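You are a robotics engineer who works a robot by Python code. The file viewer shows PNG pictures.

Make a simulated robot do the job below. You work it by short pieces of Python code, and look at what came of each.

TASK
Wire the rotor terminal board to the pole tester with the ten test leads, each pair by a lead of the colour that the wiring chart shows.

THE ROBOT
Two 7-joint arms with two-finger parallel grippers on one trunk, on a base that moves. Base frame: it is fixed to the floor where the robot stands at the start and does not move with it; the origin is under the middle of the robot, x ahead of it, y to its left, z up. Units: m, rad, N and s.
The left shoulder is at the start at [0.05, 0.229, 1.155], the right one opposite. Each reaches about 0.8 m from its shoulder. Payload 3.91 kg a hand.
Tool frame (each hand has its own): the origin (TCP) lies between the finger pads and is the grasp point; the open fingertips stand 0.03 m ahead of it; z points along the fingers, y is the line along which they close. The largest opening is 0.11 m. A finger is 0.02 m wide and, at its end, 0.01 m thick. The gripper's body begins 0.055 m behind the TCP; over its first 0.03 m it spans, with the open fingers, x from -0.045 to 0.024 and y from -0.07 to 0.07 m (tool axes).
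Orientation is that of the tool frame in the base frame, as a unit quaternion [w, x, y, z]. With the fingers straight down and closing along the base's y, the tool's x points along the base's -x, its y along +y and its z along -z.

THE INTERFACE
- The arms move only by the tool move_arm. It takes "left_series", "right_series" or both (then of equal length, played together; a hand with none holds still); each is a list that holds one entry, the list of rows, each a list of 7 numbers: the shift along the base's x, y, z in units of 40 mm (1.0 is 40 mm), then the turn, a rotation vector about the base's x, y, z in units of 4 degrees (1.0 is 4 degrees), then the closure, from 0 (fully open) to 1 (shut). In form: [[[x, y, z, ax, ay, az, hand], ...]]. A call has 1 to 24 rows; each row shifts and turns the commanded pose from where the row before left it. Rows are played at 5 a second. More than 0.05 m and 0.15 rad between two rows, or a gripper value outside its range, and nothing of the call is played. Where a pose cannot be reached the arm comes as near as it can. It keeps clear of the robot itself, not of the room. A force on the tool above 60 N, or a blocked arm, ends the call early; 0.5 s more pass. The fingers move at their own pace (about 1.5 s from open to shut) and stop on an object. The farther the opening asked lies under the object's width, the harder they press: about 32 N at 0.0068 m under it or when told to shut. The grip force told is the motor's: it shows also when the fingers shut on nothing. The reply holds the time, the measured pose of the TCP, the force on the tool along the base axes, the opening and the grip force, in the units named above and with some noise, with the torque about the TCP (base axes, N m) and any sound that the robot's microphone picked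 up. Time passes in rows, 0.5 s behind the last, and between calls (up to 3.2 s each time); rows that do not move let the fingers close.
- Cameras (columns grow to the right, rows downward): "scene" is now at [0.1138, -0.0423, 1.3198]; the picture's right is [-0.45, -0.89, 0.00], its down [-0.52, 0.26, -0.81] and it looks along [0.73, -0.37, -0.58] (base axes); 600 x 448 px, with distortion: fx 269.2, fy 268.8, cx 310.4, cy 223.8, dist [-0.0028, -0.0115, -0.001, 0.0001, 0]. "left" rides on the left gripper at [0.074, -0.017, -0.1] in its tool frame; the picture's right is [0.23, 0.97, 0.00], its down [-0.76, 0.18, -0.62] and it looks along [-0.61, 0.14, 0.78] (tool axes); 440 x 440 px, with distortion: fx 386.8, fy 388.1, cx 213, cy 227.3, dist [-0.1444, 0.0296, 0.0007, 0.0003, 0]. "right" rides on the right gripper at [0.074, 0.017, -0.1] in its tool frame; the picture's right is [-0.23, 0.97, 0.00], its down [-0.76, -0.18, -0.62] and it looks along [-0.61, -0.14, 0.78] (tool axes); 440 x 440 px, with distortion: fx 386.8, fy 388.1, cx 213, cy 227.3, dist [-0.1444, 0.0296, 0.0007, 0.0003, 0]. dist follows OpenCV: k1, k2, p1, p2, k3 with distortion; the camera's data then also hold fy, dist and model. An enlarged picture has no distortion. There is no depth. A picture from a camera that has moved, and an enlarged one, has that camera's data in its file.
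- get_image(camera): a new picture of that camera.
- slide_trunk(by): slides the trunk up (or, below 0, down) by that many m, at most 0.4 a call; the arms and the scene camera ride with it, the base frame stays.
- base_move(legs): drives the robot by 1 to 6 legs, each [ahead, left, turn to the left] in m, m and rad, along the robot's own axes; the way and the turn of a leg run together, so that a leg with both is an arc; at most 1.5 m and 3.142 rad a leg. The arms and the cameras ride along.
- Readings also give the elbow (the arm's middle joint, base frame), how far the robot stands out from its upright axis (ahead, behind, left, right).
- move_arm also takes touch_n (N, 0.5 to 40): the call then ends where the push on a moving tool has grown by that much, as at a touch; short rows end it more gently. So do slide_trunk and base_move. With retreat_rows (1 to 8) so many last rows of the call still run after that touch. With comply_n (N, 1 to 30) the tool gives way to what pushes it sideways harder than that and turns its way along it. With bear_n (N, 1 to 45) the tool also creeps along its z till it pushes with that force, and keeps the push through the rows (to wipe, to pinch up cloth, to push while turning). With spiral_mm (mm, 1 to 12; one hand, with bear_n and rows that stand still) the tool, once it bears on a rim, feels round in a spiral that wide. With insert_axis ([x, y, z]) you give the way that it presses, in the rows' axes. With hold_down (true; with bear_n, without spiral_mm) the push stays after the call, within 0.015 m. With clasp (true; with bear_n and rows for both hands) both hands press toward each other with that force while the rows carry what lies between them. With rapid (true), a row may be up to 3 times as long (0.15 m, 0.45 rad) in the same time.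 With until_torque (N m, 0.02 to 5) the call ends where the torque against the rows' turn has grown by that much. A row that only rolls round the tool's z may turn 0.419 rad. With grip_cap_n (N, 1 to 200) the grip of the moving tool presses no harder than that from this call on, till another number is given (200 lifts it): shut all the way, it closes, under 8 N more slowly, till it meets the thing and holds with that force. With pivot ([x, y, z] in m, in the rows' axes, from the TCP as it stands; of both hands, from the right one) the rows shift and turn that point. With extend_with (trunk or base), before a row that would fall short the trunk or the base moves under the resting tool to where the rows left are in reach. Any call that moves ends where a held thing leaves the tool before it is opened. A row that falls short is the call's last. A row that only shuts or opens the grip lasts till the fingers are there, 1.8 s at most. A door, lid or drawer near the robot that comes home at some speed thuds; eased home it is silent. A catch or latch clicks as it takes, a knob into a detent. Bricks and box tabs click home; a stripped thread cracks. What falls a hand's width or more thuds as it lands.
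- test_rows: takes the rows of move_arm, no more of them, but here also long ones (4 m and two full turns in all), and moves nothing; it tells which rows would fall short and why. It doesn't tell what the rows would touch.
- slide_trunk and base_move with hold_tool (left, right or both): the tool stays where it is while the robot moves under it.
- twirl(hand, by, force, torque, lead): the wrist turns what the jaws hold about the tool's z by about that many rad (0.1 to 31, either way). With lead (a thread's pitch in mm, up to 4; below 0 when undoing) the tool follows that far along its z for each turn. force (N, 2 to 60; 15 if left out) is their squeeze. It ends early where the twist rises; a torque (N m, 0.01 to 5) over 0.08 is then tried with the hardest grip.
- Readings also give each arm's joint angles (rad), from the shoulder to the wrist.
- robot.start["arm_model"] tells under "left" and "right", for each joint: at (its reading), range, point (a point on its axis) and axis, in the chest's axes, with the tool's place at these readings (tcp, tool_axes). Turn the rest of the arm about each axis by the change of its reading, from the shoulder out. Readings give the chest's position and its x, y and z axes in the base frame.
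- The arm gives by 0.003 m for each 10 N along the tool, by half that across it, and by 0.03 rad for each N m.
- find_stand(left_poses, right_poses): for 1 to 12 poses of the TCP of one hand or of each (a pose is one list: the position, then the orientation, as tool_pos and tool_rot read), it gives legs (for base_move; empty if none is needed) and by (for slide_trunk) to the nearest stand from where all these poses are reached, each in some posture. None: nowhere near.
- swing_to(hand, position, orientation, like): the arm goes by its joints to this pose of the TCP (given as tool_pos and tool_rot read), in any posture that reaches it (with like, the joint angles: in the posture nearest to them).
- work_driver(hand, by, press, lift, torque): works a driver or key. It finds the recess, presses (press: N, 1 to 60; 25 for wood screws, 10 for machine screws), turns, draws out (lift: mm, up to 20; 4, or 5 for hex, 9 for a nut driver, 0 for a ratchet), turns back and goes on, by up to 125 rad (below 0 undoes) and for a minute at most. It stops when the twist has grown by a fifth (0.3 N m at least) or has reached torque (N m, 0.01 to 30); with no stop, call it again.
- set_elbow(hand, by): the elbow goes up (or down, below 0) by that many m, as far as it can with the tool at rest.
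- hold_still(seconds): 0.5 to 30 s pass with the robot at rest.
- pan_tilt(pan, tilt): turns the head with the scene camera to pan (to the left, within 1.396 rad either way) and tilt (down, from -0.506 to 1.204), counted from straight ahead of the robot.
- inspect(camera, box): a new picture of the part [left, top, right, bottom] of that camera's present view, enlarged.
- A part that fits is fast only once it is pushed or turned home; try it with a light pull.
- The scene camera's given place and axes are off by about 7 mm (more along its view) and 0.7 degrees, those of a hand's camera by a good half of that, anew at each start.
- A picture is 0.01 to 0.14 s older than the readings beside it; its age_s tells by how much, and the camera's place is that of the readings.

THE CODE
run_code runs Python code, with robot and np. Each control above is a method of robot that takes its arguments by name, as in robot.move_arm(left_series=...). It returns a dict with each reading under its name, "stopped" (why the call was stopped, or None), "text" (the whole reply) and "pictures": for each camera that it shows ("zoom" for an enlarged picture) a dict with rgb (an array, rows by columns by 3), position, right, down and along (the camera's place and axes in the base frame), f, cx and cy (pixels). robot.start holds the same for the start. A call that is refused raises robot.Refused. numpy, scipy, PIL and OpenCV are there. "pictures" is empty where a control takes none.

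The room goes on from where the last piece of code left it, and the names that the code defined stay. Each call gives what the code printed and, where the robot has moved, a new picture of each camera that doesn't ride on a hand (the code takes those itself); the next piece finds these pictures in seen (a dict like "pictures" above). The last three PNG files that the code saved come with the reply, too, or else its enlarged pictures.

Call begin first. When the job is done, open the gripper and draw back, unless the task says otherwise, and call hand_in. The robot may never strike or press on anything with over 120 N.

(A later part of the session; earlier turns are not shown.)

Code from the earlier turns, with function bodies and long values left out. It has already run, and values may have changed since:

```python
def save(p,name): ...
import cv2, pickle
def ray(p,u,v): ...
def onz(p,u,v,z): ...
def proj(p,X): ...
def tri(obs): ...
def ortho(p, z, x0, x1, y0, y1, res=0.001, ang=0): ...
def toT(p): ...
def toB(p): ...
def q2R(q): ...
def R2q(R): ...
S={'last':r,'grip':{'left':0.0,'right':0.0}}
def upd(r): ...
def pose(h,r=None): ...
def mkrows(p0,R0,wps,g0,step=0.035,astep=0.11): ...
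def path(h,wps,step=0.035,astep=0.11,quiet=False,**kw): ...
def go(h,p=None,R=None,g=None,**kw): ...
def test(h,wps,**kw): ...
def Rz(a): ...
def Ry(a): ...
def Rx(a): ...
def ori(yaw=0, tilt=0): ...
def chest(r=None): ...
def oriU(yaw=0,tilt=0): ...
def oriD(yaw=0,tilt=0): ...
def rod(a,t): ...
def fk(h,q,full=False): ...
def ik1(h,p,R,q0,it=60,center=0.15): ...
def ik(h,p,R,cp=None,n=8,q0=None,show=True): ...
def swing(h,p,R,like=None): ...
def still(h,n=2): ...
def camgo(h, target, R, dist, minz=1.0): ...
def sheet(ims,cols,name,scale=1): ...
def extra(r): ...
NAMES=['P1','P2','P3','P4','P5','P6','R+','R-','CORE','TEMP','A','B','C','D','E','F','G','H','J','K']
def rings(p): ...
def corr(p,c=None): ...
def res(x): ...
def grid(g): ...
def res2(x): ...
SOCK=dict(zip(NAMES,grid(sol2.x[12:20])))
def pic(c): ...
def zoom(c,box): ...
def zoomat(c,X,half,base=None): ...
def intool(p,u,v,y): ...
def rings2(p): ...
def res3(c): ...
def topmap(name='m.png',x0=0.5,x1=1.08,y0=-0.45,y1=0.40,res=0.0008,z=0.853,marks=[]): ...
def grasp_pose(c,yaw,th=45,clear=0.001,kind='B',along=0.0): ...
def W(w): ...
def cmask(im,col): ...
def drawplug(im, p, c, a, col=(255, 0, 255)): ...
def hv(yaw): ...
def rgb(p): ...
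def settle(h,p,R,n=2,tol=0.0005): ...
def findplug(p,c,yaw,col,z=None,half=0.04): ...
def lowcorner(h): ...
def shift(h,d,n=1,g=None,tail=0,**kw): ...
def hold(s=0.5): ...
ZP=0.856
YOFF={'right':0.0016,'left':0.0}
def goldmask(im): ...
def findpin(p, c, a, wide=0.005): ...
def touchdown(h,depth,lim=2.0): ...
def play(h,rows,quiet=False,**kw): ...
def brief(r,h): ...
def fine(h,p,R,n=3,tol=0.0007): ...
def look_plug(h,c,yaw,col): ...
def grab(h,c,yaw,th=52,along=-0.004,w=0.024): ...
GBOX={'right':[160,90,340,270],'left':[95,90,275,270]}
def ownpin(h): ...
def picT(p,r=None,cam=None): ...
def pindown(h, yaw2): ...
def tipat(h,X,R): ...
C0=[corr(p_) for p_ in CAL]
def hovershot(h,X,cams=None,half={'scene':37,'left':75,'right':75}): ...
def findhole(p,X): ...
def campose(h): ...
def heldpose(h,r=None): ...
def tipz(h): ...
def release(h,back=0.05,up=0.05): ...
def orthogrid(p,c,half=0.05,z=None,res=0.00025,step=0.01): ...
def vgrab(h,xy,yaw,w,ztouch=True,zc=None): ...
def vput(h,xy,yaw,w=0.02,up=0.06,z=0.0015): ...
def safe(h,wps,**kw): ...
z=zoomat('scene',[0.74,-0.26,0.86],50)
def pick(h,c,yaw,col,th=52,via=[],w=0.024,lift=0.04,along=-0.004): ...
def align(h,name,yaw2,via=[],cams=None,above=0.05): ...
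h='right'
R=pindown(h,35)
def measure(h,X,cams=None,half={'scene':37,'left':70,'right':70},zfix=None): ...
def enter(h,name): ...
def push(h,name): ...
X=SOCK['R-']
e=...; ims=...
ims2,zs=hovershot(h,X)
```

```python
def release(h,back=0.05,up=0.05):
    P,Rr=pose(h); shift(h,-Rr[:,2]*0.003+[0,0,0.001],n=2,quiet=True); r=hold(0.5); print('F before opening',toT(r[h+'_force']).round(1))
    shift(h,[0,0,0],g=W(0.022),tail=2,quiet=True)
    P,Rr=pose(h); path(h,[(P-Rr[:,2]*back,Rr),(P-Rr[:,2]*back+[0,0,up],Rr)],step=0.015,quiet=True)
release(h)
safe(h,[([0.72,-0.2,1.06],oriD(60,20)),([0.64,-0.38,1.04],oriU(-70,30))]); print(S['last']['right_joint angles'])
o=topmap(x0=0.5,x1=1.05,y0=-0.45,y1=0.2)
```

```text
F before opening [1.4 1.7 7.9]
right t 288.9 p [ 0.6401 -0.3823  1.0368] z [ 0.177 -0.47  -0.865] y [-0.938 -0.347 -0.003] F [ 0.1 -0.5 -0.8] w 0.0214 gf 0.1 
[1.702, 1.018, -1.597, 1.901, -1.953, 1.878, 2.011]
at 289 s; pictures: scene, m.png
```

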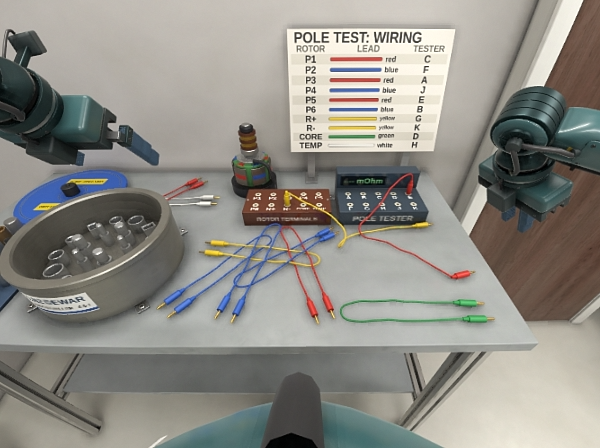

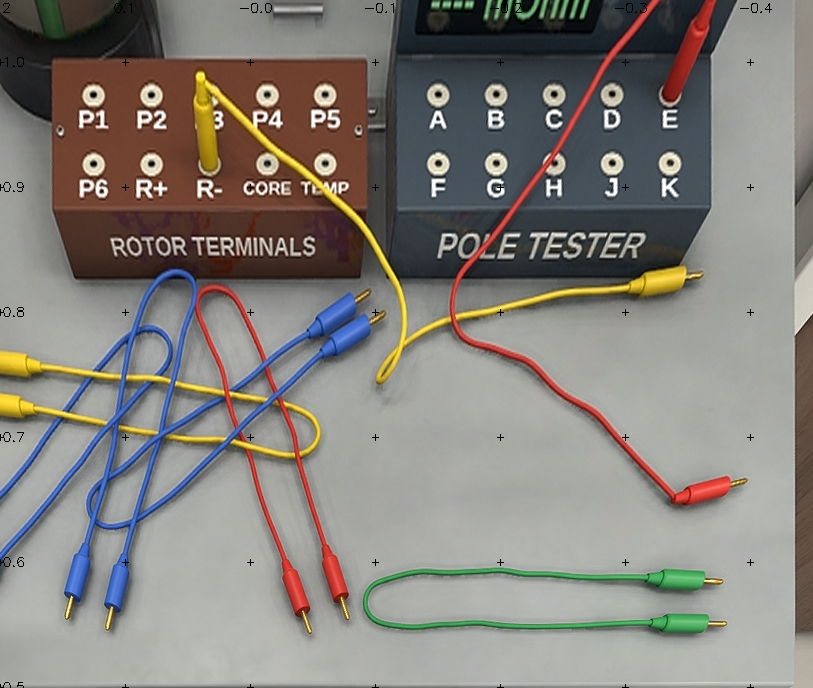

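```python
s=pic('scene')
print('chart bottom-left',tri([(s,291,149),(C0[3],17,52)]))
print('post foot',tri([(C0[0],22,72),(C0[3],108,110),(C0[8],214,66),(C0[9],288,38)]))
safe('right',[([0.56,-0.30,1.0],oriU(-20,15))]); hold(0.5); pa=pic('right')
sheet([pa],1,'a.png',1.5)
```

```text
chart bottom-left (array([1.0176, 0.02  , 0.9782]), [np.float64(0.0017010936098442043), np.float64(0.0017010936098442503)])
post foot (array([ 1.038 , -0.0201,  0.8549]), [np.float64(0.0020881316621428384), np.float64(0.0015930141299793591), np.float64(0.001215321886846541), np.float64(0.0012268293484167454)])
right t 291.1 p [ 0.558  -0.2985  1.0012] z [ 0.246 -0.089 -0.965] y [-0.344 -0.939 -0.001] F [ 0.3  0.  -0.1] w 0.0214 gf 0.1
at 292 s; pictures: scene, a.png
```

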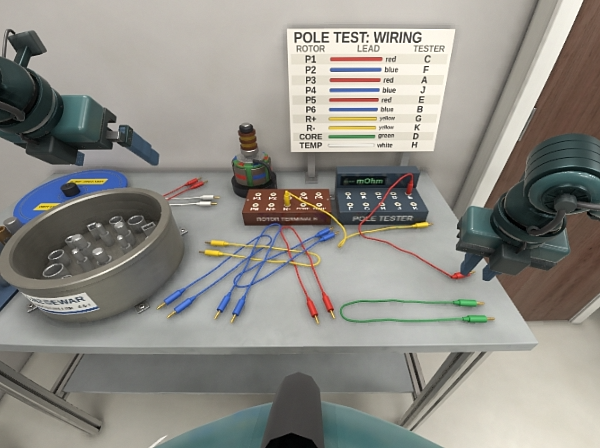

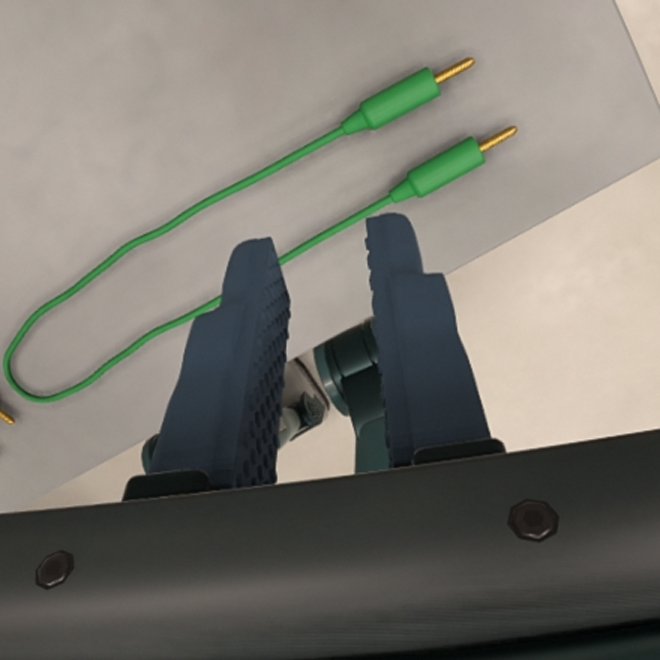

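```python
h='right'
ims=pick(h,(0.656,-0.365),-75,'red',via=[([0.62,-0.33,0.99],oriU(-60,35))]); print(S['last']['right_joint angles']); sheet(ims,2,'a.png')
R=pindown(h,30)
for yw in (20,30,40):
    R=pindown(h,yw); print(yw); ik(h,tipat(h,SOCK['P5']-[0,0,0.018],R),R,n=5)
```

```text
plug [ 0.6556 -0.36  ] yaw -75.6 len 0.0375 wid 0.0127
 by tip [ 0.6557 -0.3606] diff mm [-0.2  0.6]
touch: corner z 0.8512 F [-0.4  1.1  2.7]
right t 307.2 p [ 0.6502 -0.3428  0.8762] z [ 0.198 -0.763 -0.616] y [-0.968 -0.25  -0.002] F [-1.9  0.6  3.1] w 0.0117 gf 31.9 
held (array([-0.0036,  0.0004,  0.0292]), array([0.6159, 0.    , 0.7878])) tip px [117.3  43.1] [-0.134 -0.991] corner ahead 0.0090
right t 308.4 p [ 0.6492 -0.3426  0.9138] z [ 0.195 -0.763 -0.616] y [-0.969 -0.247  0.   ] F [ 0.  -0.3 -0.4] w 0.0117 gf 31.9 
own tip px (array([117.4,  43.1]), array([-0.131, -0.991]), np.float64(0.0138)) pred [117.3  43.1]
[1.658, 0.646, -2.08, 1.787, -2.152, 1.843, 2.508]
20
   right [ 1.35  0.08 -1.3   0.72  1.03 -0.93  0.33] margin 0.48 elbow [ 0.53 -0.26  1.09] 
   right [ 1.5   0.09 -1.72  0.72 -1.75  0.79 -2.74] margin 0.27 elbow [ 0.53 -0.27  1.13] 
30
   right [ 1.35  0.09 -1.27  0.67  1.19 -0.9   0.03] margin 0.49 elbow [ 0.53 -0.27  1.09] 
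40
   right [ 1.41  0.08 -1.43  0.54 -1.57  0.86  2.82] margin 0.18 elbow [ 0.53 -0.26  1.11] cur
at 309 s; pictures: scene, a.png
```

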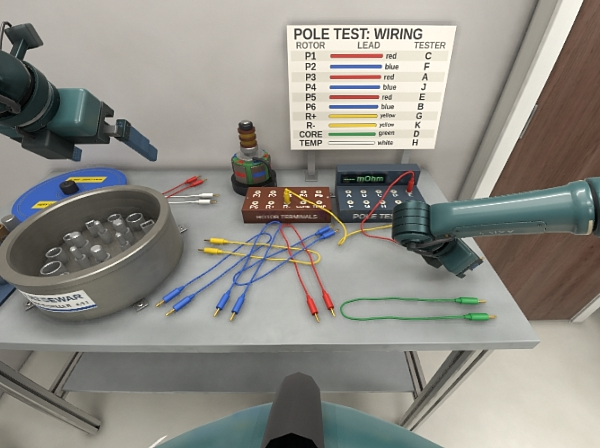

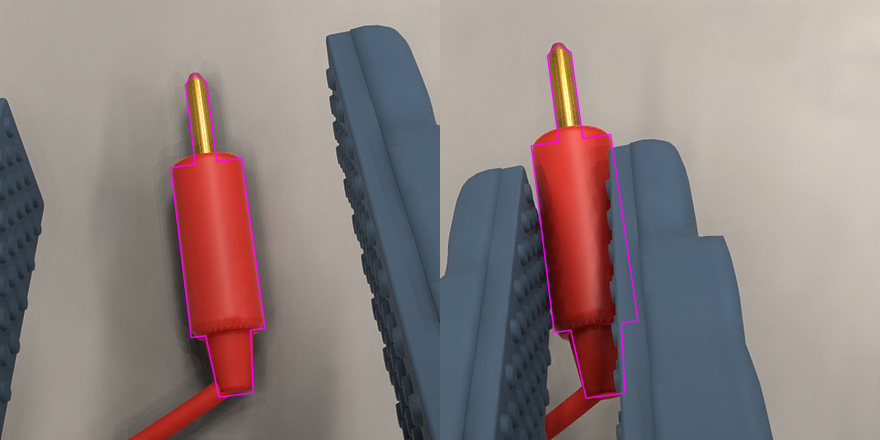

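```python
R=pindown(h,42)
ims=align(h,'P5',42,via=[([0.67,-0.32,0.97],oriU(-85,20)),([0.70,-0.22,1.0],oriD(75,20)),(tipat(h,[0.76,-0.09,0.95],R),R),(tipat(h,[0.84,-0.075,0.95],R),R)])
X=SOCK['P5']; ok=False
if S['used'] and np.linalg.norm(S['e'][:2])<0.0015 and enter(h,'P5'): ok=push(h,'P5')
ims2,zs=hovershot(h,X); sheet(ims+zs,2,'a.png')
```

```text
right hole err [1.2 0.7] tip err [-0.2 -0.1] angle -0.5
   scene hole err [-0.1 -0.5] tip err [1.6 0.2] angle 1.6
  tip - socket mm: model [-0.6 -0.1 11.2] seen [-1.  -1.9 10.9]
   right hole err [-0.4 -0.6] tip err [-0.2 -0.2] angle -0.4
   scene hole err [-0.1 -0.5] tip err [ 0.  -0.8] angle -1.2
  tip - socket mm: model [0.5 1.  9.5] seen [0.5 1.2 9.8]
   right hole err [0.1 0.9] tip err [-0.2 -0.2] angle -0.3
   scene hole err [-0.1 -0.5] tip err [1.4 0.8] angle -3.9
  tip - socket mm: model [ 0.4  1.1 10.2] seen [-1.1 -0.2 10.2]
[1.25, -0.084, -0.4, 0.538, -2.482, 1.161, 2.651]
 enter: tip mm [ 0.1  1.4 -5.5] F [-0.2 -2.6  1.1] 
 push [ -0.2   2.6 -12. ] [-1.  -2.8  2.7]
 push [  0.3   0.5 -12.1] [-0.7 -3.1  3.7]
 push [  1.4   0.6 -13.4] [-3.2 -4.   6.9]
 push [  0.3   1.7 -14.4] [-3.2 -3.3  9.2]
 push [  0.2   2.3 -17.9] [-3.2 -4.6  9.4] heard: snap
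 push [  2.3   0.5 -19.5] [-7.5 -6.1 12.8]
at 334 s; pictures: scene, a.png
```

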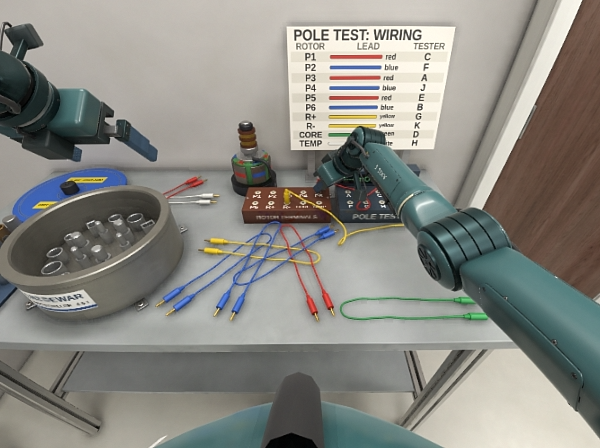

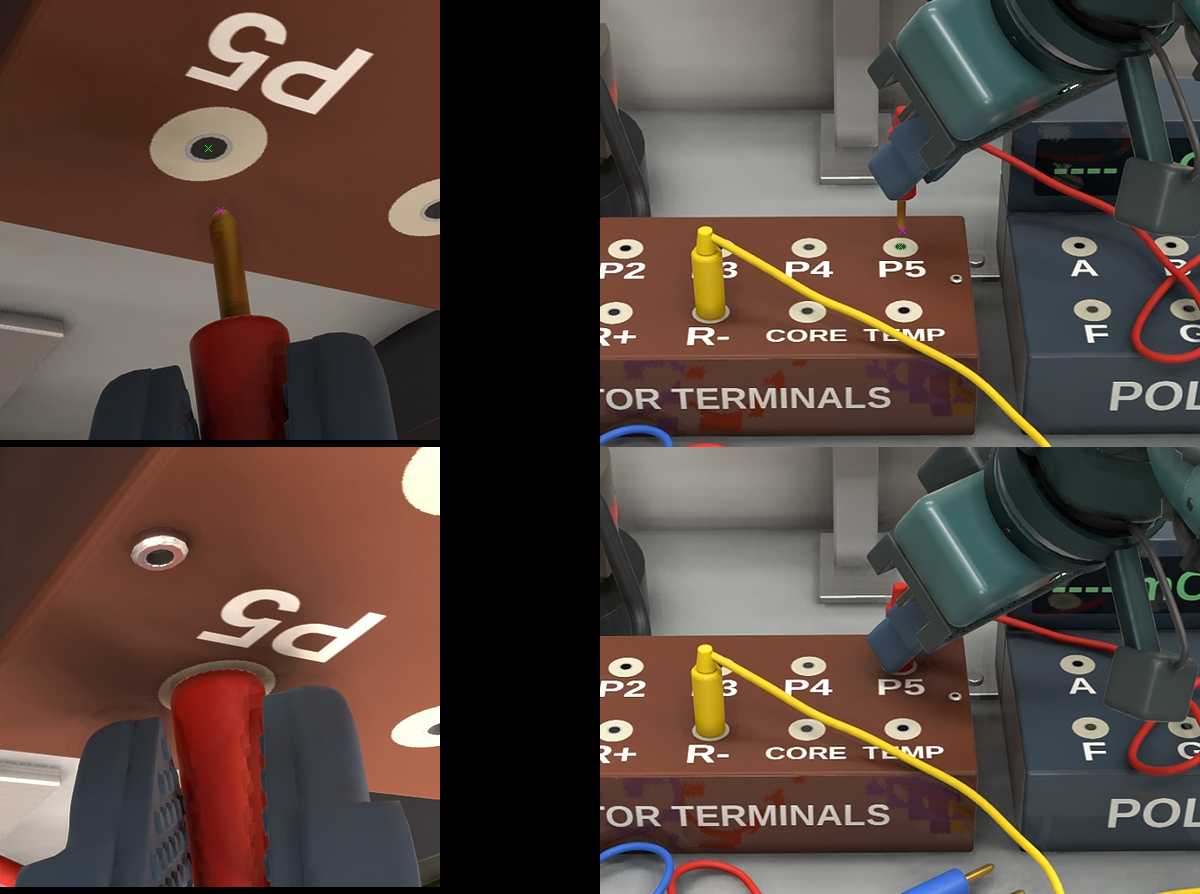

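```python
release(h)
safe(h,[([0.84,-0.17,1.08],oriD(70,10)),([0.82,-0.2,1.06],oriU(-40,30)),([0.83,-0.2,1.05],oriU(0,45),0.0)]); print(S['last']['right_joint angles']); hold(0.5)
pa=pic(h); z=zoom('scene',[235,160,435,260]); sheet([pa,z],2,'a.png')
```

```text
F before opening [ 0.4 -2.2  7.8]
right hand would fall short: row 3, 4 (row 3: the arm is stretched; short by 0.017 m and 0.122 rad; another posture of the arm reaches the last pose; with extend_with the robot looks for a place from which the rows are in reach)
Traceback (most recent call last):
  File "code59", line 3, in <module>
    safe(h,[([0.84,-0.17,1.08],oriD(70,10)),([0.82,-0.2,1.06],oriU(-40,30)),([0.83,-0.2,1.05],oriU(0,45),0.0)]); print(S['last']['right_joint angles']); hold(0.5)
    ~~~~^^^^^^^^^^^^^^^^^^^^^^^^^^^^^^^^^^^^^^^^^^^^^^^^^^^^^^^^^^^^^^^^^^^^^^^^^^^^^^^^^^^^^^^^^^^^^^^^^^^^^^^
  File "code49", line 4, in safe
    if 'every row is in reach' not in t: print(t); raise RuntimeError('short')
                                                   ^^^^^^^^^^^^^^^^^^^^^^^^^^^
RuntimeError: short
at 339 s; pictures: scene
```

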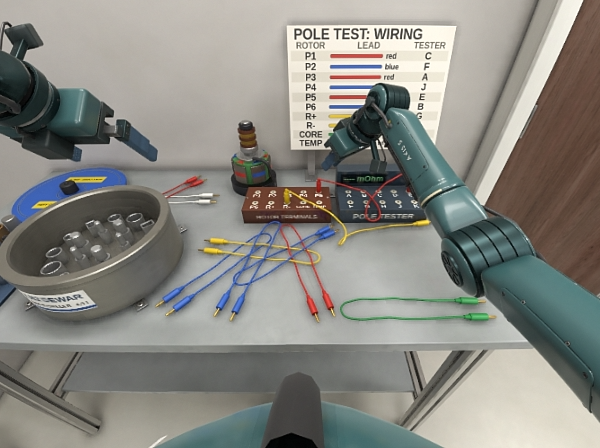

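```python
safe(h,[([0.76,-0.2,1.06],oriD(70,15)),([0.76,-0.22,1.06],oriU(-40,30)),([0.83,-0.2,1.05],oriU(0,45),0.0)]); print(S['last']['right_joint angles']); hold(0.5)
pa=pic(h); z=zoom('scene',[235,160,435,260]); sheet([pa,z],2,'a.png')
```

```text
right t 345.3 p [ 0.83   -0.1989  1.0492] z [ 0.706 -0.001 -0.709] y [-0.001 -1.     0.001] F [ 0.1  0.2 -0.4] w 0.1101 gf 0.0 
[1.539, 0.593, -1.443, 1.477, -2.234, 1.19, 0.969]
at 346 s; pictures: scene, a.png
```

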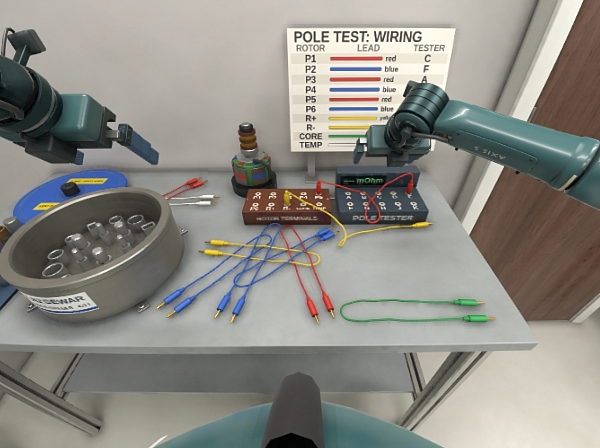

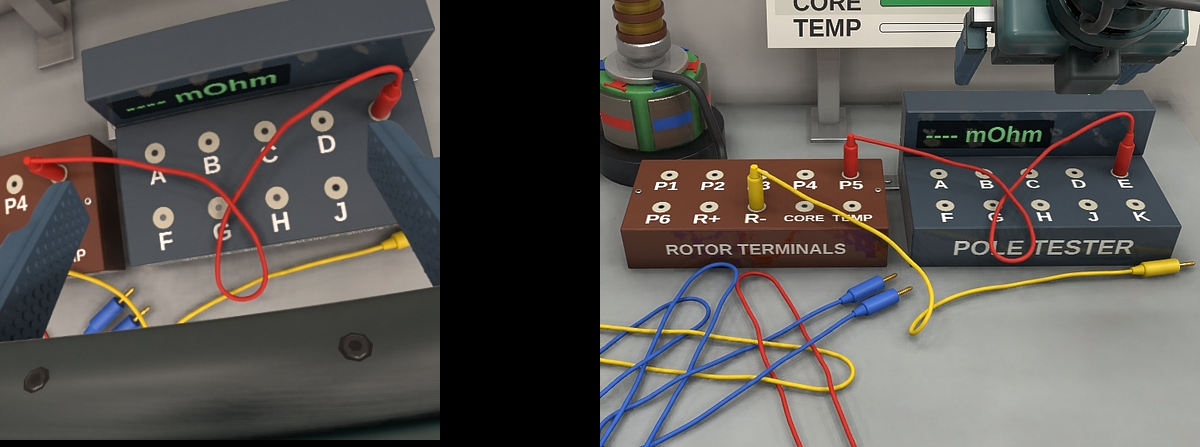

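```python
def stereo(p1,uv,p2,col,z0=0.85,z1=1.0):
    o,d=ray(p1,*uv); zs=np.arange(z0,z1,0.0003); Pts=o+np.outer((zs-o[2])/d[2],d); q=proj(p2,Pts)
    m=cmask(p2['rgb'],col); H,Wd=m.shape; u=np.round(q[:,0]).astype(int); v=np.round(q[:,1]).astype(int); ok=(u>=0)&(u<Wd)&(v>=0)&(v<H)
    hit=np.zeros(len(zs),bool); hit[ok]=m[v[ok],u[ok]]
    from scipy.ndimage import label
    lab,n=label(hit); return [Pts[lab==i].mean(0).round(4) for i in range(1,n+1)]
for uv in [(242,298),(265,268),(256,243),(219,270),(232,196),(222,222),(273,146),(155,168)]: print(uv,stereo(pa,uv,z,'red'))
```

```text
(242, 298) [array([ 0.7949, -0.1883,  0.8866]), array([ 0.7979, -0.1926,  0.9317]), array([ 0.8014, -0.1976,  0.9838]), array([ 0.8017, -0.198 ,  0.988 ])]
(265, 268) [array([ 0.8137, -0.208 ,  0.8876]), array([ 0.8137, -0.2105,  0.9871])]
(256, 243) [array([ 0.8346, -0.2031,  0.8539]), array([ 0.8313, -0.205 ,  0.9032]), array([ 0.8268, -0.2076,  0.9701])]
(219, 270) [array([ 0.8172, -0.175 ,  0.8884]), array([ 0.8165, -0.1825,  0.9409]), array([ 0.8165, -0.1834,  0.9467])]
(232, 196) [array([ 0.8756, -0.19  ,  0.8558]), array([ 0.874 , -0.1906,  0.8638]), array([ 0.8687, -0.1928,  0.8905]), array([ 0.8666, -0.1936,  0.901 ])]
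(222, 222) [array([ 0.8532, -0.1808,  0.8749]), array([ 0.8505, -0.1831,  0.8947]), array([ 0.8467, -0.1865,  0.923 ])]
(273, 146) [array([ 0.8876, -0.2264,  0.9305])]
(155, 168) [array([ 0.8913, -0.1462,  0.92  ])]
at 346 s; pictures: none, as the robot has not moved
```

```python
safe(h,[([0.80,-0.33,1.02],oriU(-50,25),W(0.05)),([0.80,-0.37,0.97],oriU(-80,0))]); print(S['last']['right_joint angles']); hold(0.5)
z=zoomat(h,[0.822,-0.335,ZP],90); sheet([z,orthogrid(z,[0.82,-0.34])],2,'a.png')
```

```text
right t 349.6 p [ 0.7988 -0.3688  0.9715] z [ 0.002 -0.005 -1.   ] y [-0.985 -0.171 -0.001] F [ 0.2 -0.2 -0.1] w 0.0496 gf 0.1 
[1.468, 0.506, -1.236, 0.675, -1.855, 1.676, 1.538]
at 350 s; pictures: scene, a.png
```

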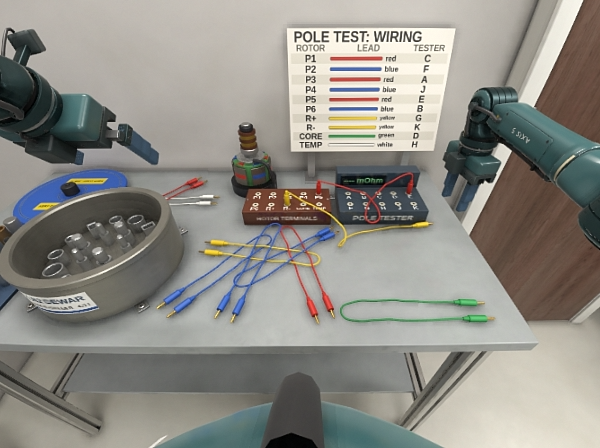

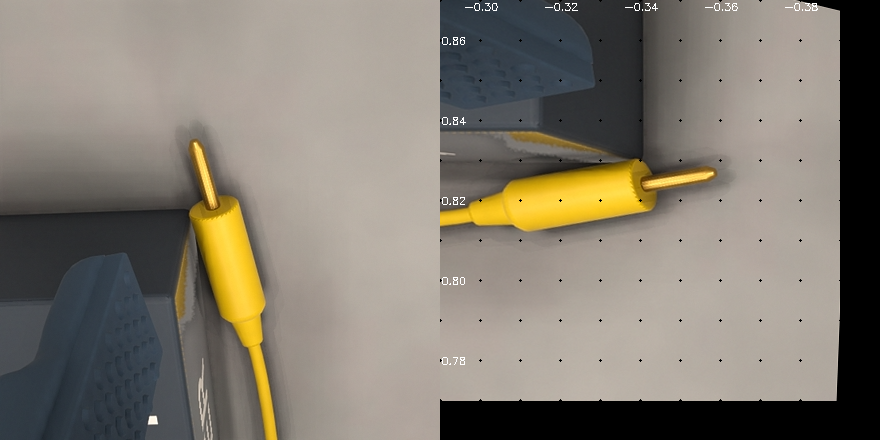

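```python
sA=corr(picT(robot.start['pictures']['scene'],None,'scene')); sB=pic('scene')
print(tri([(sA,407,371),(sB,421,388)]),tri([(sA,77,384),(sB,68,392)]))
zz=zoom('scene',[300,330,480,448]); save(zz,'z0.png')
print(S['last']['stands out'],S['last']['trunk travel left (down, up)'],chest()[0])
```

```text
(array([ 0.7234, -0.5216, -0.0341]), [np.float64(0.009511427179777432), np.float64(0.009511427179777428)]) (array([0.6044, 0.8098, 0.2908]), [np.float64(0.006476916068409828), np.float64(0.006476916068409943)])
[0.688, 0.295, 0.578, 0.442] [-0.378, 0.125] [ 0.1718 -0.0301  1.1587]
at 350 s; pictures: z0.png
```

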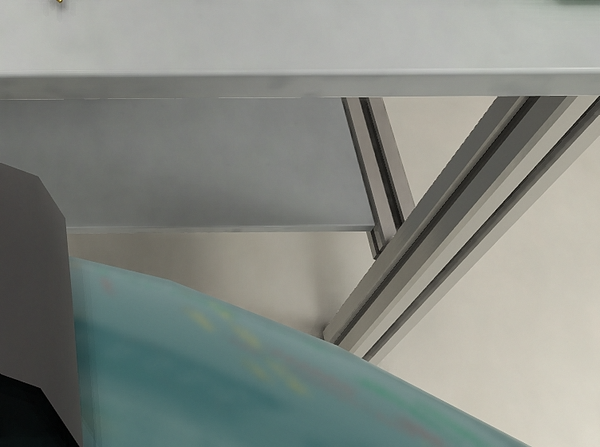

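```python
for y in (-0.35,-0.37,-0.39):
    o,d=ray(zz,373,227); print(o+d*(y-o[1])/d[1],end=' ')
    o,d=ray(sA,407,371); print(o+d*(y-o[1])/d[1])
print('front leg foot',onz(zz,325,338,0))
```

```text
[ 0.5775 -0.35    0.3857] [ 0.5305 -0.35    0.3917]
[ 0.596  -0.37    0.3269] [ 0.5543 -0.37    0.339 ]
[ 0.6146 -0.39    0.2681] [ 0.5781 -0.39    0.2862]
front leg foot [ 0.5792 -0.3867  0.    ]
at 350 s; pictures: none, as the robot has not moved
```

```python
safe(h,[([0.77,-0.37,1.0],oriU(-90,0),W(0.02))],quiet=True)
r=upd(robot.base_move(legs=[[0.035,0,0]])); extra(r); print(r['stopped'],chest()[0],r['stands out'])
safe(h,[([0.8262,-0.358,0.95],oriU(-90,0))]); hold(0.5); print(S['last']['right_joint angles'])
z=zoomat(h,[0.822,-0.335,ZP],90); zs=zoomat('scene',SOCK['H'],37); im=rgb(zs)
for n in NAMES: cv2.drawMarker(im,tuple(np.round(proj(zs,SOCK[n])[0]).astype(int).tolist()),(0,255,255),0,7,1)
sheet([orthogrid(z,[0.82,-0.34]),im],2,'a.png')
```

```text
None [ 0.2056 -0.0278  1.1576] [0.656, 0.295, 0.578, 0.465]
right t 353.2 p [ 0.8253 -0.3615  0.9507] z [-0.002  0.004 -1.   ] y [-1.     0.001  0.002] F [-0.6 -0.9  0. ] w 0.0198 gf 0.0 
[1.41, 0.543, -1.223, 0.778, -1.85, 1.658, 1.77]
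at 354 s; pictures: scene, a.png
```

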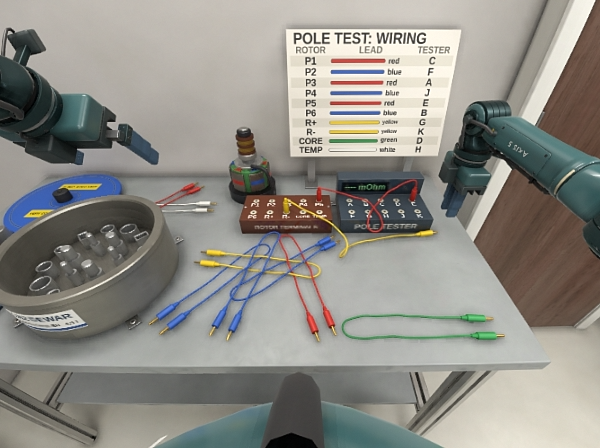

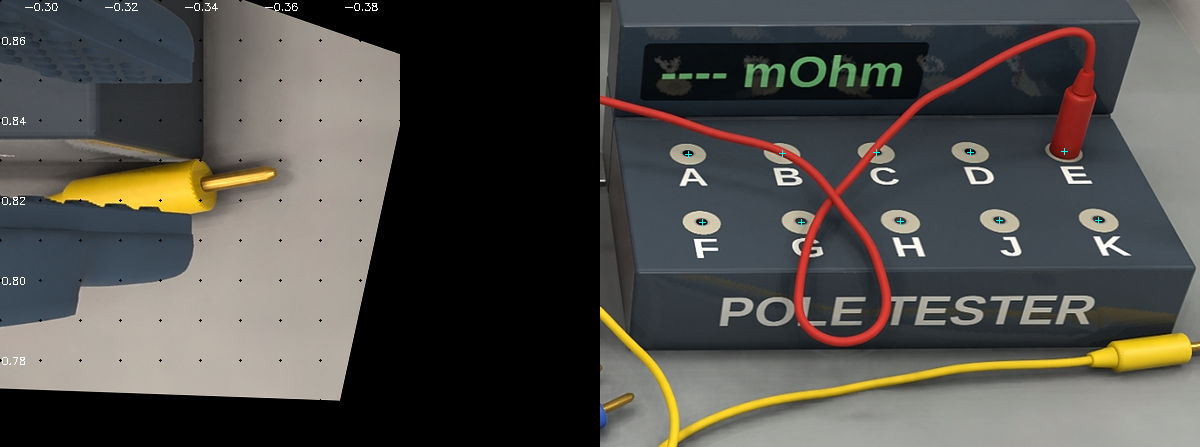

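```python
ok=vgrab(h,(0.826,-0.3555),-90,0.014)
if ok and S['last']['right_gripper_width']>0.001:
    shift(h,[-0.012,-0.004,0.006],n=2,quiet=True)
    safe(h,[([0.76,-0.36,0.895],oriU(-90,0)),([0.68,-0.345,0.895],oriU(-80,0))],step=0.012)
    vput(h,(0.68,-0.345),-80,w=0.016)
    safe(h,[([0.68,-0.36,1.0],oriU(-70,25))])
o=topmap(x0=0.5,x1=1.05,y0=-0.45,y1=0.2)
```

```text
touch: corner z 0.8500 F [-0.1  1.3  2.4]
right t 360.9 p [ 0.8252 -0.3552  0.8804] z [-0.008  0.005 -1.   ] y [-1.    -0.011  0.008] F [-7.   1.5  1.9] w 0.0022 gf 32.5 
right t 364.5 p [ 0.679  -0.3442  0.8961] z [ 0.004 -0.002 -1.   ] y [-0.985 -0.172 -0.003] F [ 0.   0.4 -0.2] w 0.0022 gf 31.5 
right t 368.7 p [ 0.6789 -0.3451  0.9414] z [ 0.003  0.005 -1.   ] y [-0.984 -0.177 -0.004] F [ 0.5  0.1 -0.1] w 0.0164 gf 0.1 
right t 370.2 p [ 0.6794 -0.3609  1.0023] z [ 0.137 -0.4   -0.906] y [-0.939 -0.342  0.01 ] F [-0.3  0.3  0.1] w 0.0164 gf 0.1
at 370 s; pictures: scene, m.png
```

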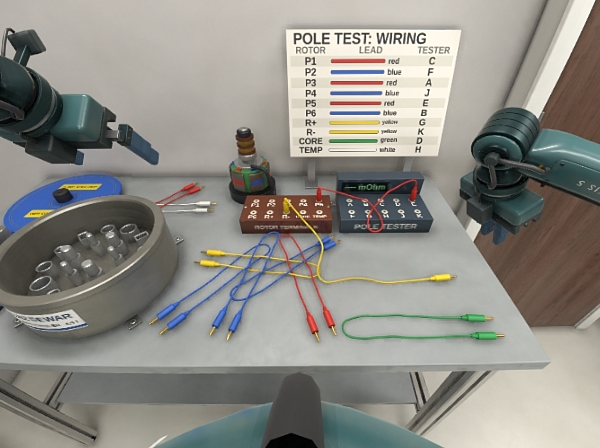

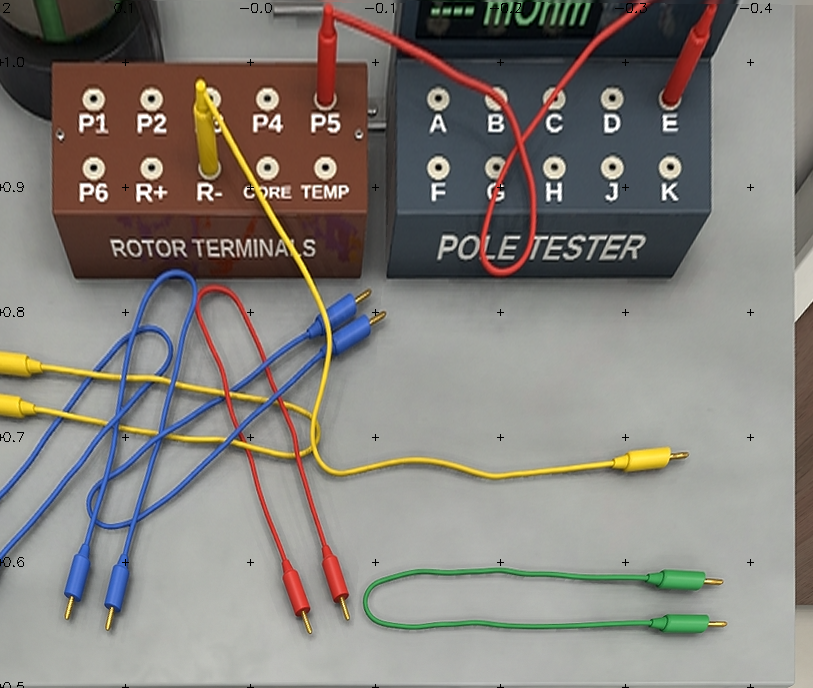

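```python
def plugin(h,name,yaw2,via,cams=None,above=0.05):
    ims=align(h,name,yaw2,via=via,cams=cams,above=above); X=SOCK[name]; ok=False
    if S['used'] and np.linalg.norm(S['e'][:2])<0.0016 and enter(h,name): ok=push(h,name)
    ims2,zs=hovershot(h,X); sheet([ims[0],zs[0],zs[1]],3,'a.png'); print('SEATED' if ok else 'NOT seated'); return ok
ims=pick(h,(0.682,-0.316),-84,'yellow',along=-0.006); sheet(ims,2,'b.png')
R=pindown(h,35)
ok=plugin(h,'K',35,[([0.69,-0.30,0.96],oriU(-88,15)),(tipat(h,[0.76,-0.30,0.92],pindown(h,60)),pindown(h,60)),(tipat(h,[0.81,-0.305,0.925],R),R)],above=0.03)
```

```text
plug [ 0.6794 -0.3144] yaw -83.6 len 0.0375 wid 0.0129
 by tip [ 0.6793 -0.3148] diff mm [-0.2  0.8]
touch: corner z 0.8495 F [ 0.6 -0.3  2.5]
right t 384.6 p [ 0.6765 -0.2938  0.8759] z [ 0.089 -0.788 -0.609] y [-0.994 -0.111 -0.   ] F [-2.6  1.4  6.1] w 0.0115 gf 31.9 
held (array([-0.0037,  0.0006,  0.0294]), array([0.6097, 0.    , 0.7926])) tip px [118.9  44. ] [-0.126 -0.992] corner ahead 0.0088
right t 385.9 p [ 0.6785 -0.2965  0.9149] z [ 0.09  -0.784 -0.614] y [-0.994 -0.112 -0.002] F [ 0.4 -0.5 -1.1] w 0.0115 gf 31.4 
own tip px (array([118.8,  44. ]), array([-0.125, -0.992]), np.float64(0.0123)) pred [118.9  44. ]
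   right hole err [-0.2  1. ] tip err [-0.1 -0.1] angle 0.7
   scene unused
  tip - socket mm: model [-1.9 -1.1  8.6] seen [-3.3 -1.6  8.4]
   right hole err [1.5 1. ] tip err [-0.2 -0.1] angle 0.2
   scene unused
  tip - socket mm: model [ 0.4  2.8 10.5] seen [-0.5  0.6 10.2]
[1.682, 0.855, -1.918, 1.285, -1.227, 0.707, 2.822]
 enter: tip mm [ 0.5  1.6 -5.9] F [-0.2 -2.6  3.2] 
 push [  1.    1.8 -11.6] [-2.9 -2.2  4.9]
 push [  0.4   1.1 -13.8] [-3.8 -4.1  8.2]
 push [  1.6   2.4 -13.6] [-5.4 -4.  10.8]
 push [  2.    1.9 -18.3] [-6.4 -2.6  8.8] heard: snap
 push [  0.8   2.  -19. ] [-3.2 -2.4 11.8]
SEATED
at 405 s; pictures: scene, b.png, a.png
```

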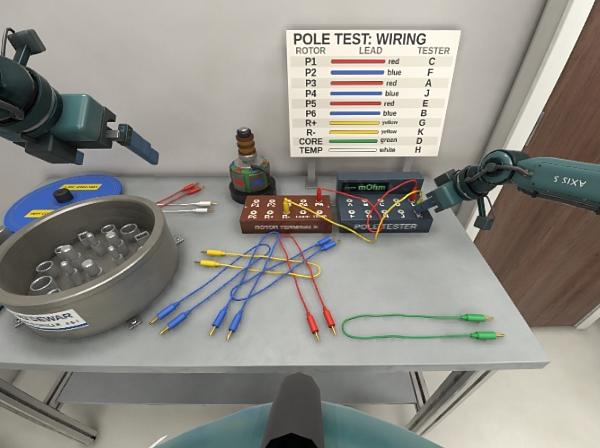

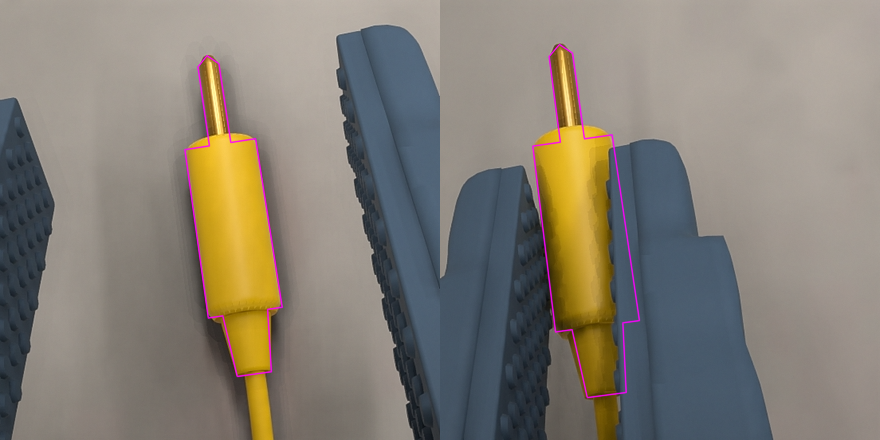

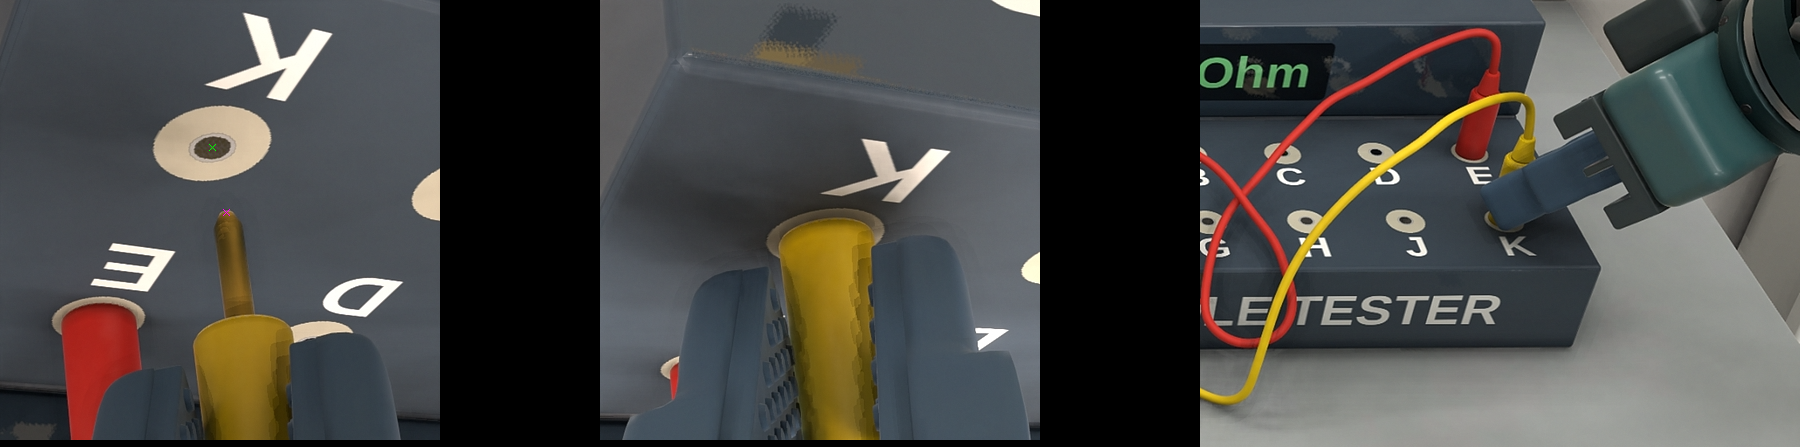

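```python
release(h)
safe(h,[([0.72,-0.36,1.04],oriU(-70,10)),([0.66,-0.38,1.08],oriU(-40,35))],quiet=True)
safe('left',[([0.76,0.08,1.03],oriU(-10,35),0.0)]); hold(0.5); print(S['last']['left_joint angles'])
pb=pic('left')
zA=zoomat('left',[0.73,0.10,0.852],75,pb); zB=zoomat('left',[0.735,0.0,0.852],75,pb)
safe('left',[([0.68,0.08,1.03],oriU(-10,35))],quiet=True); hold(0.5); zC=zoomat('left',[0.66,0.09,0.852],75)
safe('left',[([0.68,0.27,1.14],oriU(0,40))],quiet=True)
sheet([pb,zA,zB,zC],2,'a.png',1.4)
o=topmap(x0=0.5,x1=1.0,y0=-0.35,y1=0.3)
```

```text
F before opening [0.9 0.7 6.5]
left t 416.9 p [0.7589 0.0795 1.0319] z [ 0.567 -0.093 -0.818] y [-0.169 -0.986 -0.005] F [ 0.1 -0.1 -1. ] w 0.1101 gf 0.0 
[1.941, 0.581, -1.948, 1.805, -1.881, 1.049, 1.18]
at 421 s; pictures: scene, a.png, m.png
```

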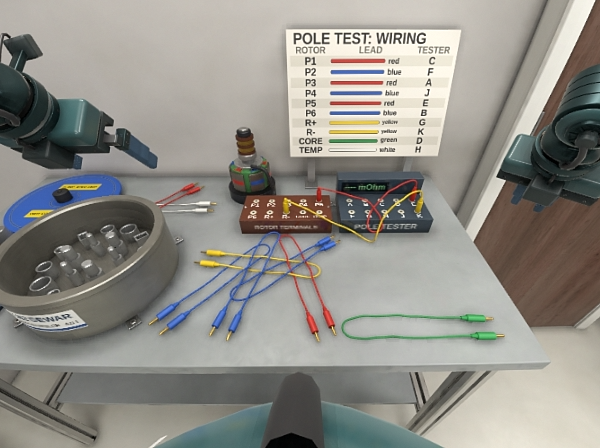

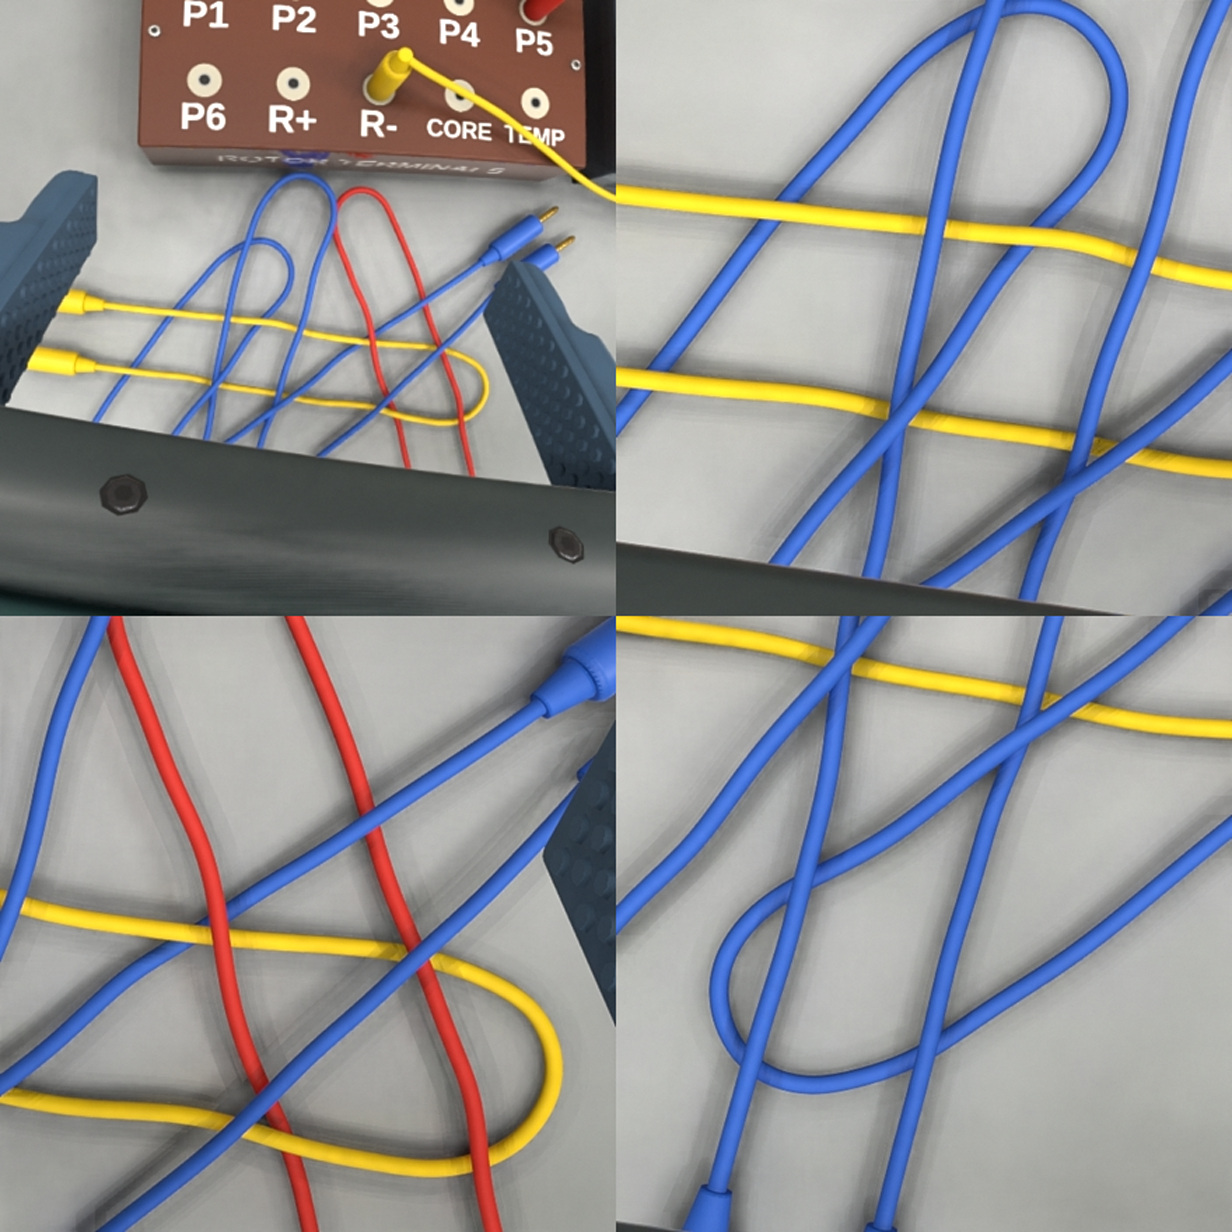

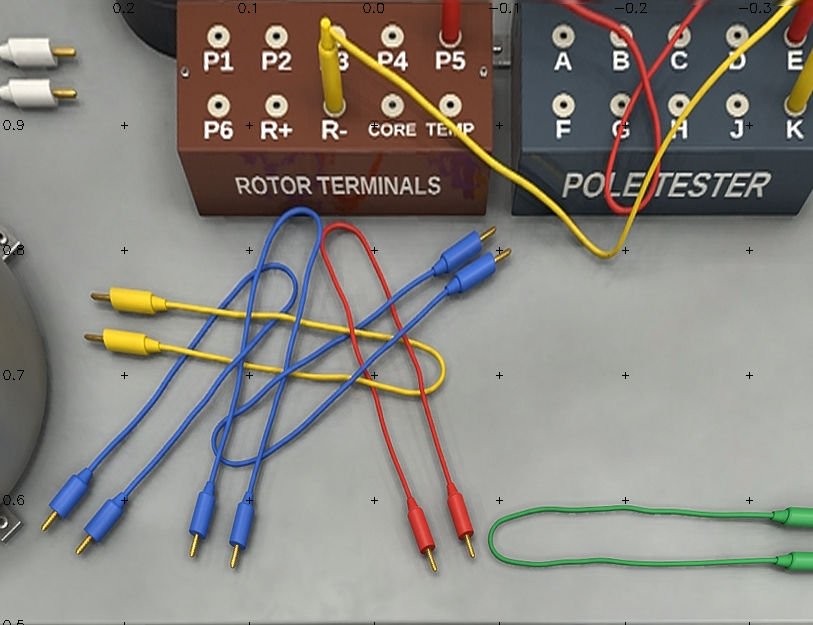

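```python
h='right'
safe(h,[([0.74,-0.15,1.02],oriU(-55,10),W(0.045)),([0.777,-0.083,0.94],oriU(-55,0))],quiet=True); hold(0.5); print(S['last']['right_joint angles'])
c,yaw,im0=look_plug(h,(0.777,-0.083),-55,'blue'); sheet([im0,pic(h)],2,'a.png')
```

```text
[1.658, 0.171, -1.845, 1.045, -1.367, 1.396, 1.803]
plug [ 0.7758 -0.0764] yaw -59.6 len 0.0340 wid 0.0130
 by tip [ 0.779  -0.0786] diff mm [ 2.6 -1.2]
at 424 s; pictures: scene, a.png
```

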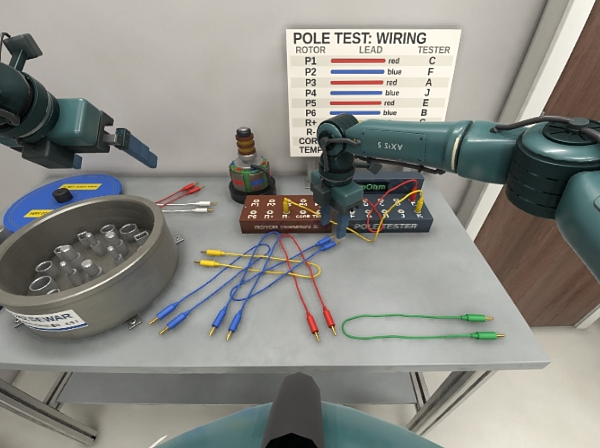

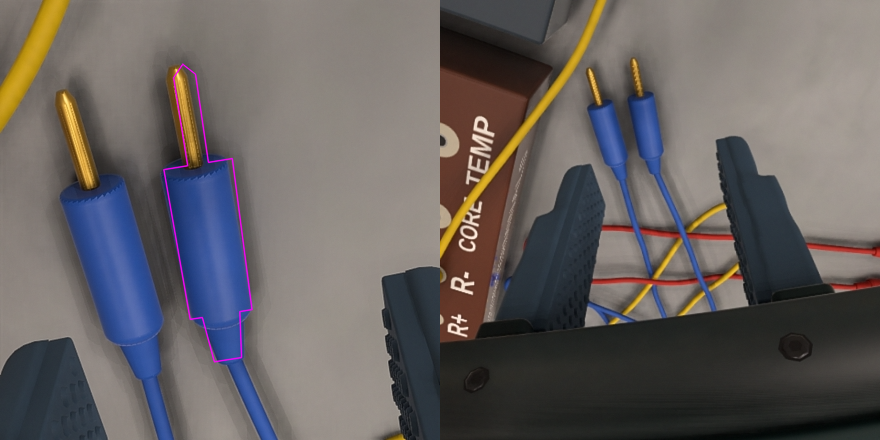

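```python
_cm=cmask
def cmask(im,col):
    if col=='blue':
        hsv=cv2.cvtColor(np.asarray(im).astype(np.uint8),cv2.COLOR_RGB2HSV); H,Sa,V=[hsv[...,i].astype(int) for i in range(3)]
        return (H>108)&(H<122)&(Sa>95)&(V>75)
    return _cm(im,col)
c,yaw,im0=look_plug(h,(0.777,-0.08),-55,'blue')
g=c+0.029*hv(yaw); print(g)
ok=vgrab(h,g[:2],yaw,0.011)
if ok and S['last']['right_gripper_width']>0.001:
    safe(h,[([0.78,-0.10,0.92],oriU(yaw,0)),([0.70,-0.07,0.98],oriU(-70,0)),([0.64,-0.02,1.04],oriU(-80,0))],step=0.01)
z=zoom('scene',[140,190,380,370]); sheet([im0,z],2,'a.png')
```

```text
plug [ 0.7766 -0.0771] yaw -57.8 len 0.0358 wid 0.0131
 by tip [ 0.778  -0.0792] diff mm [ 0.8 -1. ]
[ 0.7934 -0.1038  0.856 ]
touch: corner z 0.8521 F [-0.3 -0.3  0. ]
right t 442.2 p [ 0.7949 -0.1011  0.8826] z [-0.001  0.003 -1.   ] y [-0.844 -0.537 -0.   ] F [-1.  -0.2  0.4] w 0.0025 gf 32.0 
right t 448.3 p [ 0.6427 -0.0207  1.0396] z [ 0.001 -0.007 -1.   ] y [-0.985 -0.172  0.001] F [-0.6 -0.  -1.2] w 0.0025 gf 32.1
at 448 s; pictures: scene, a.png
```

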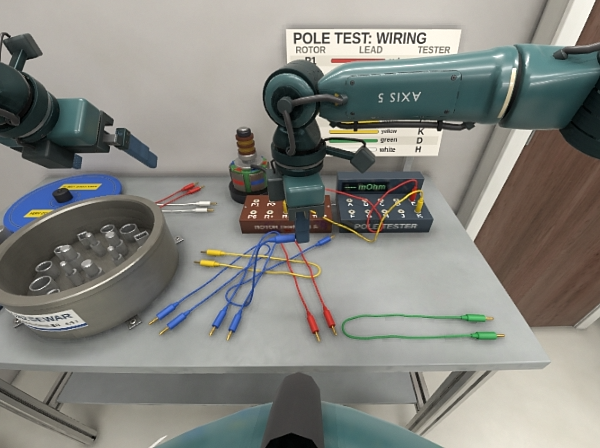

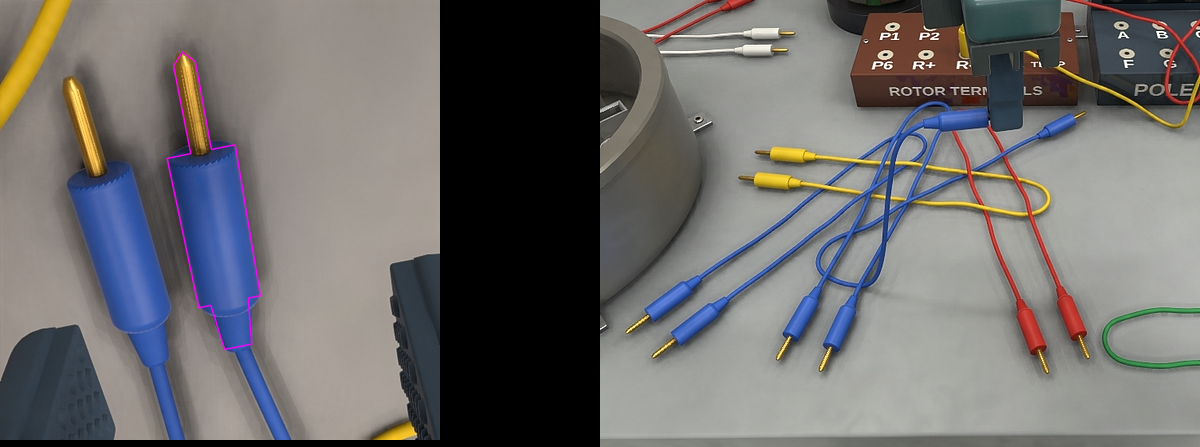

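```python
safe(h,[([0.64,-0.12,0.97],oriU(-85,0)),([0.645,-0.2,0.92],oriU(-85,0))],step=0.008)
z=zoom('scene',[140,190,380,370])
safe(h,[([0.65,-0.32,0.91],oriU(-85,0))],step=0.008)
z2=zoom('scene',[140,190,380,370]); sheet([z,z2],2,'a.png')
```

```text
right t 454.7 p [ 0.6407 -0.2015  0.9185] z [ 0.004  0.002 -1.   ] y [-0.996 -0.087 -0.004] F [-0.2  0.1 -0.1] w 0.0025 gf 32.1 
right t 458.1 p [ 0.6526 -0.3184  0.91  ] z [-0.004  0.005 -1.   ] y [-0.996 -0.084  0.004] F [ 0.3 -1.2 -0.7] w 0.0025 gf 31.8
at 458 s; pictures: scene, a.png
```

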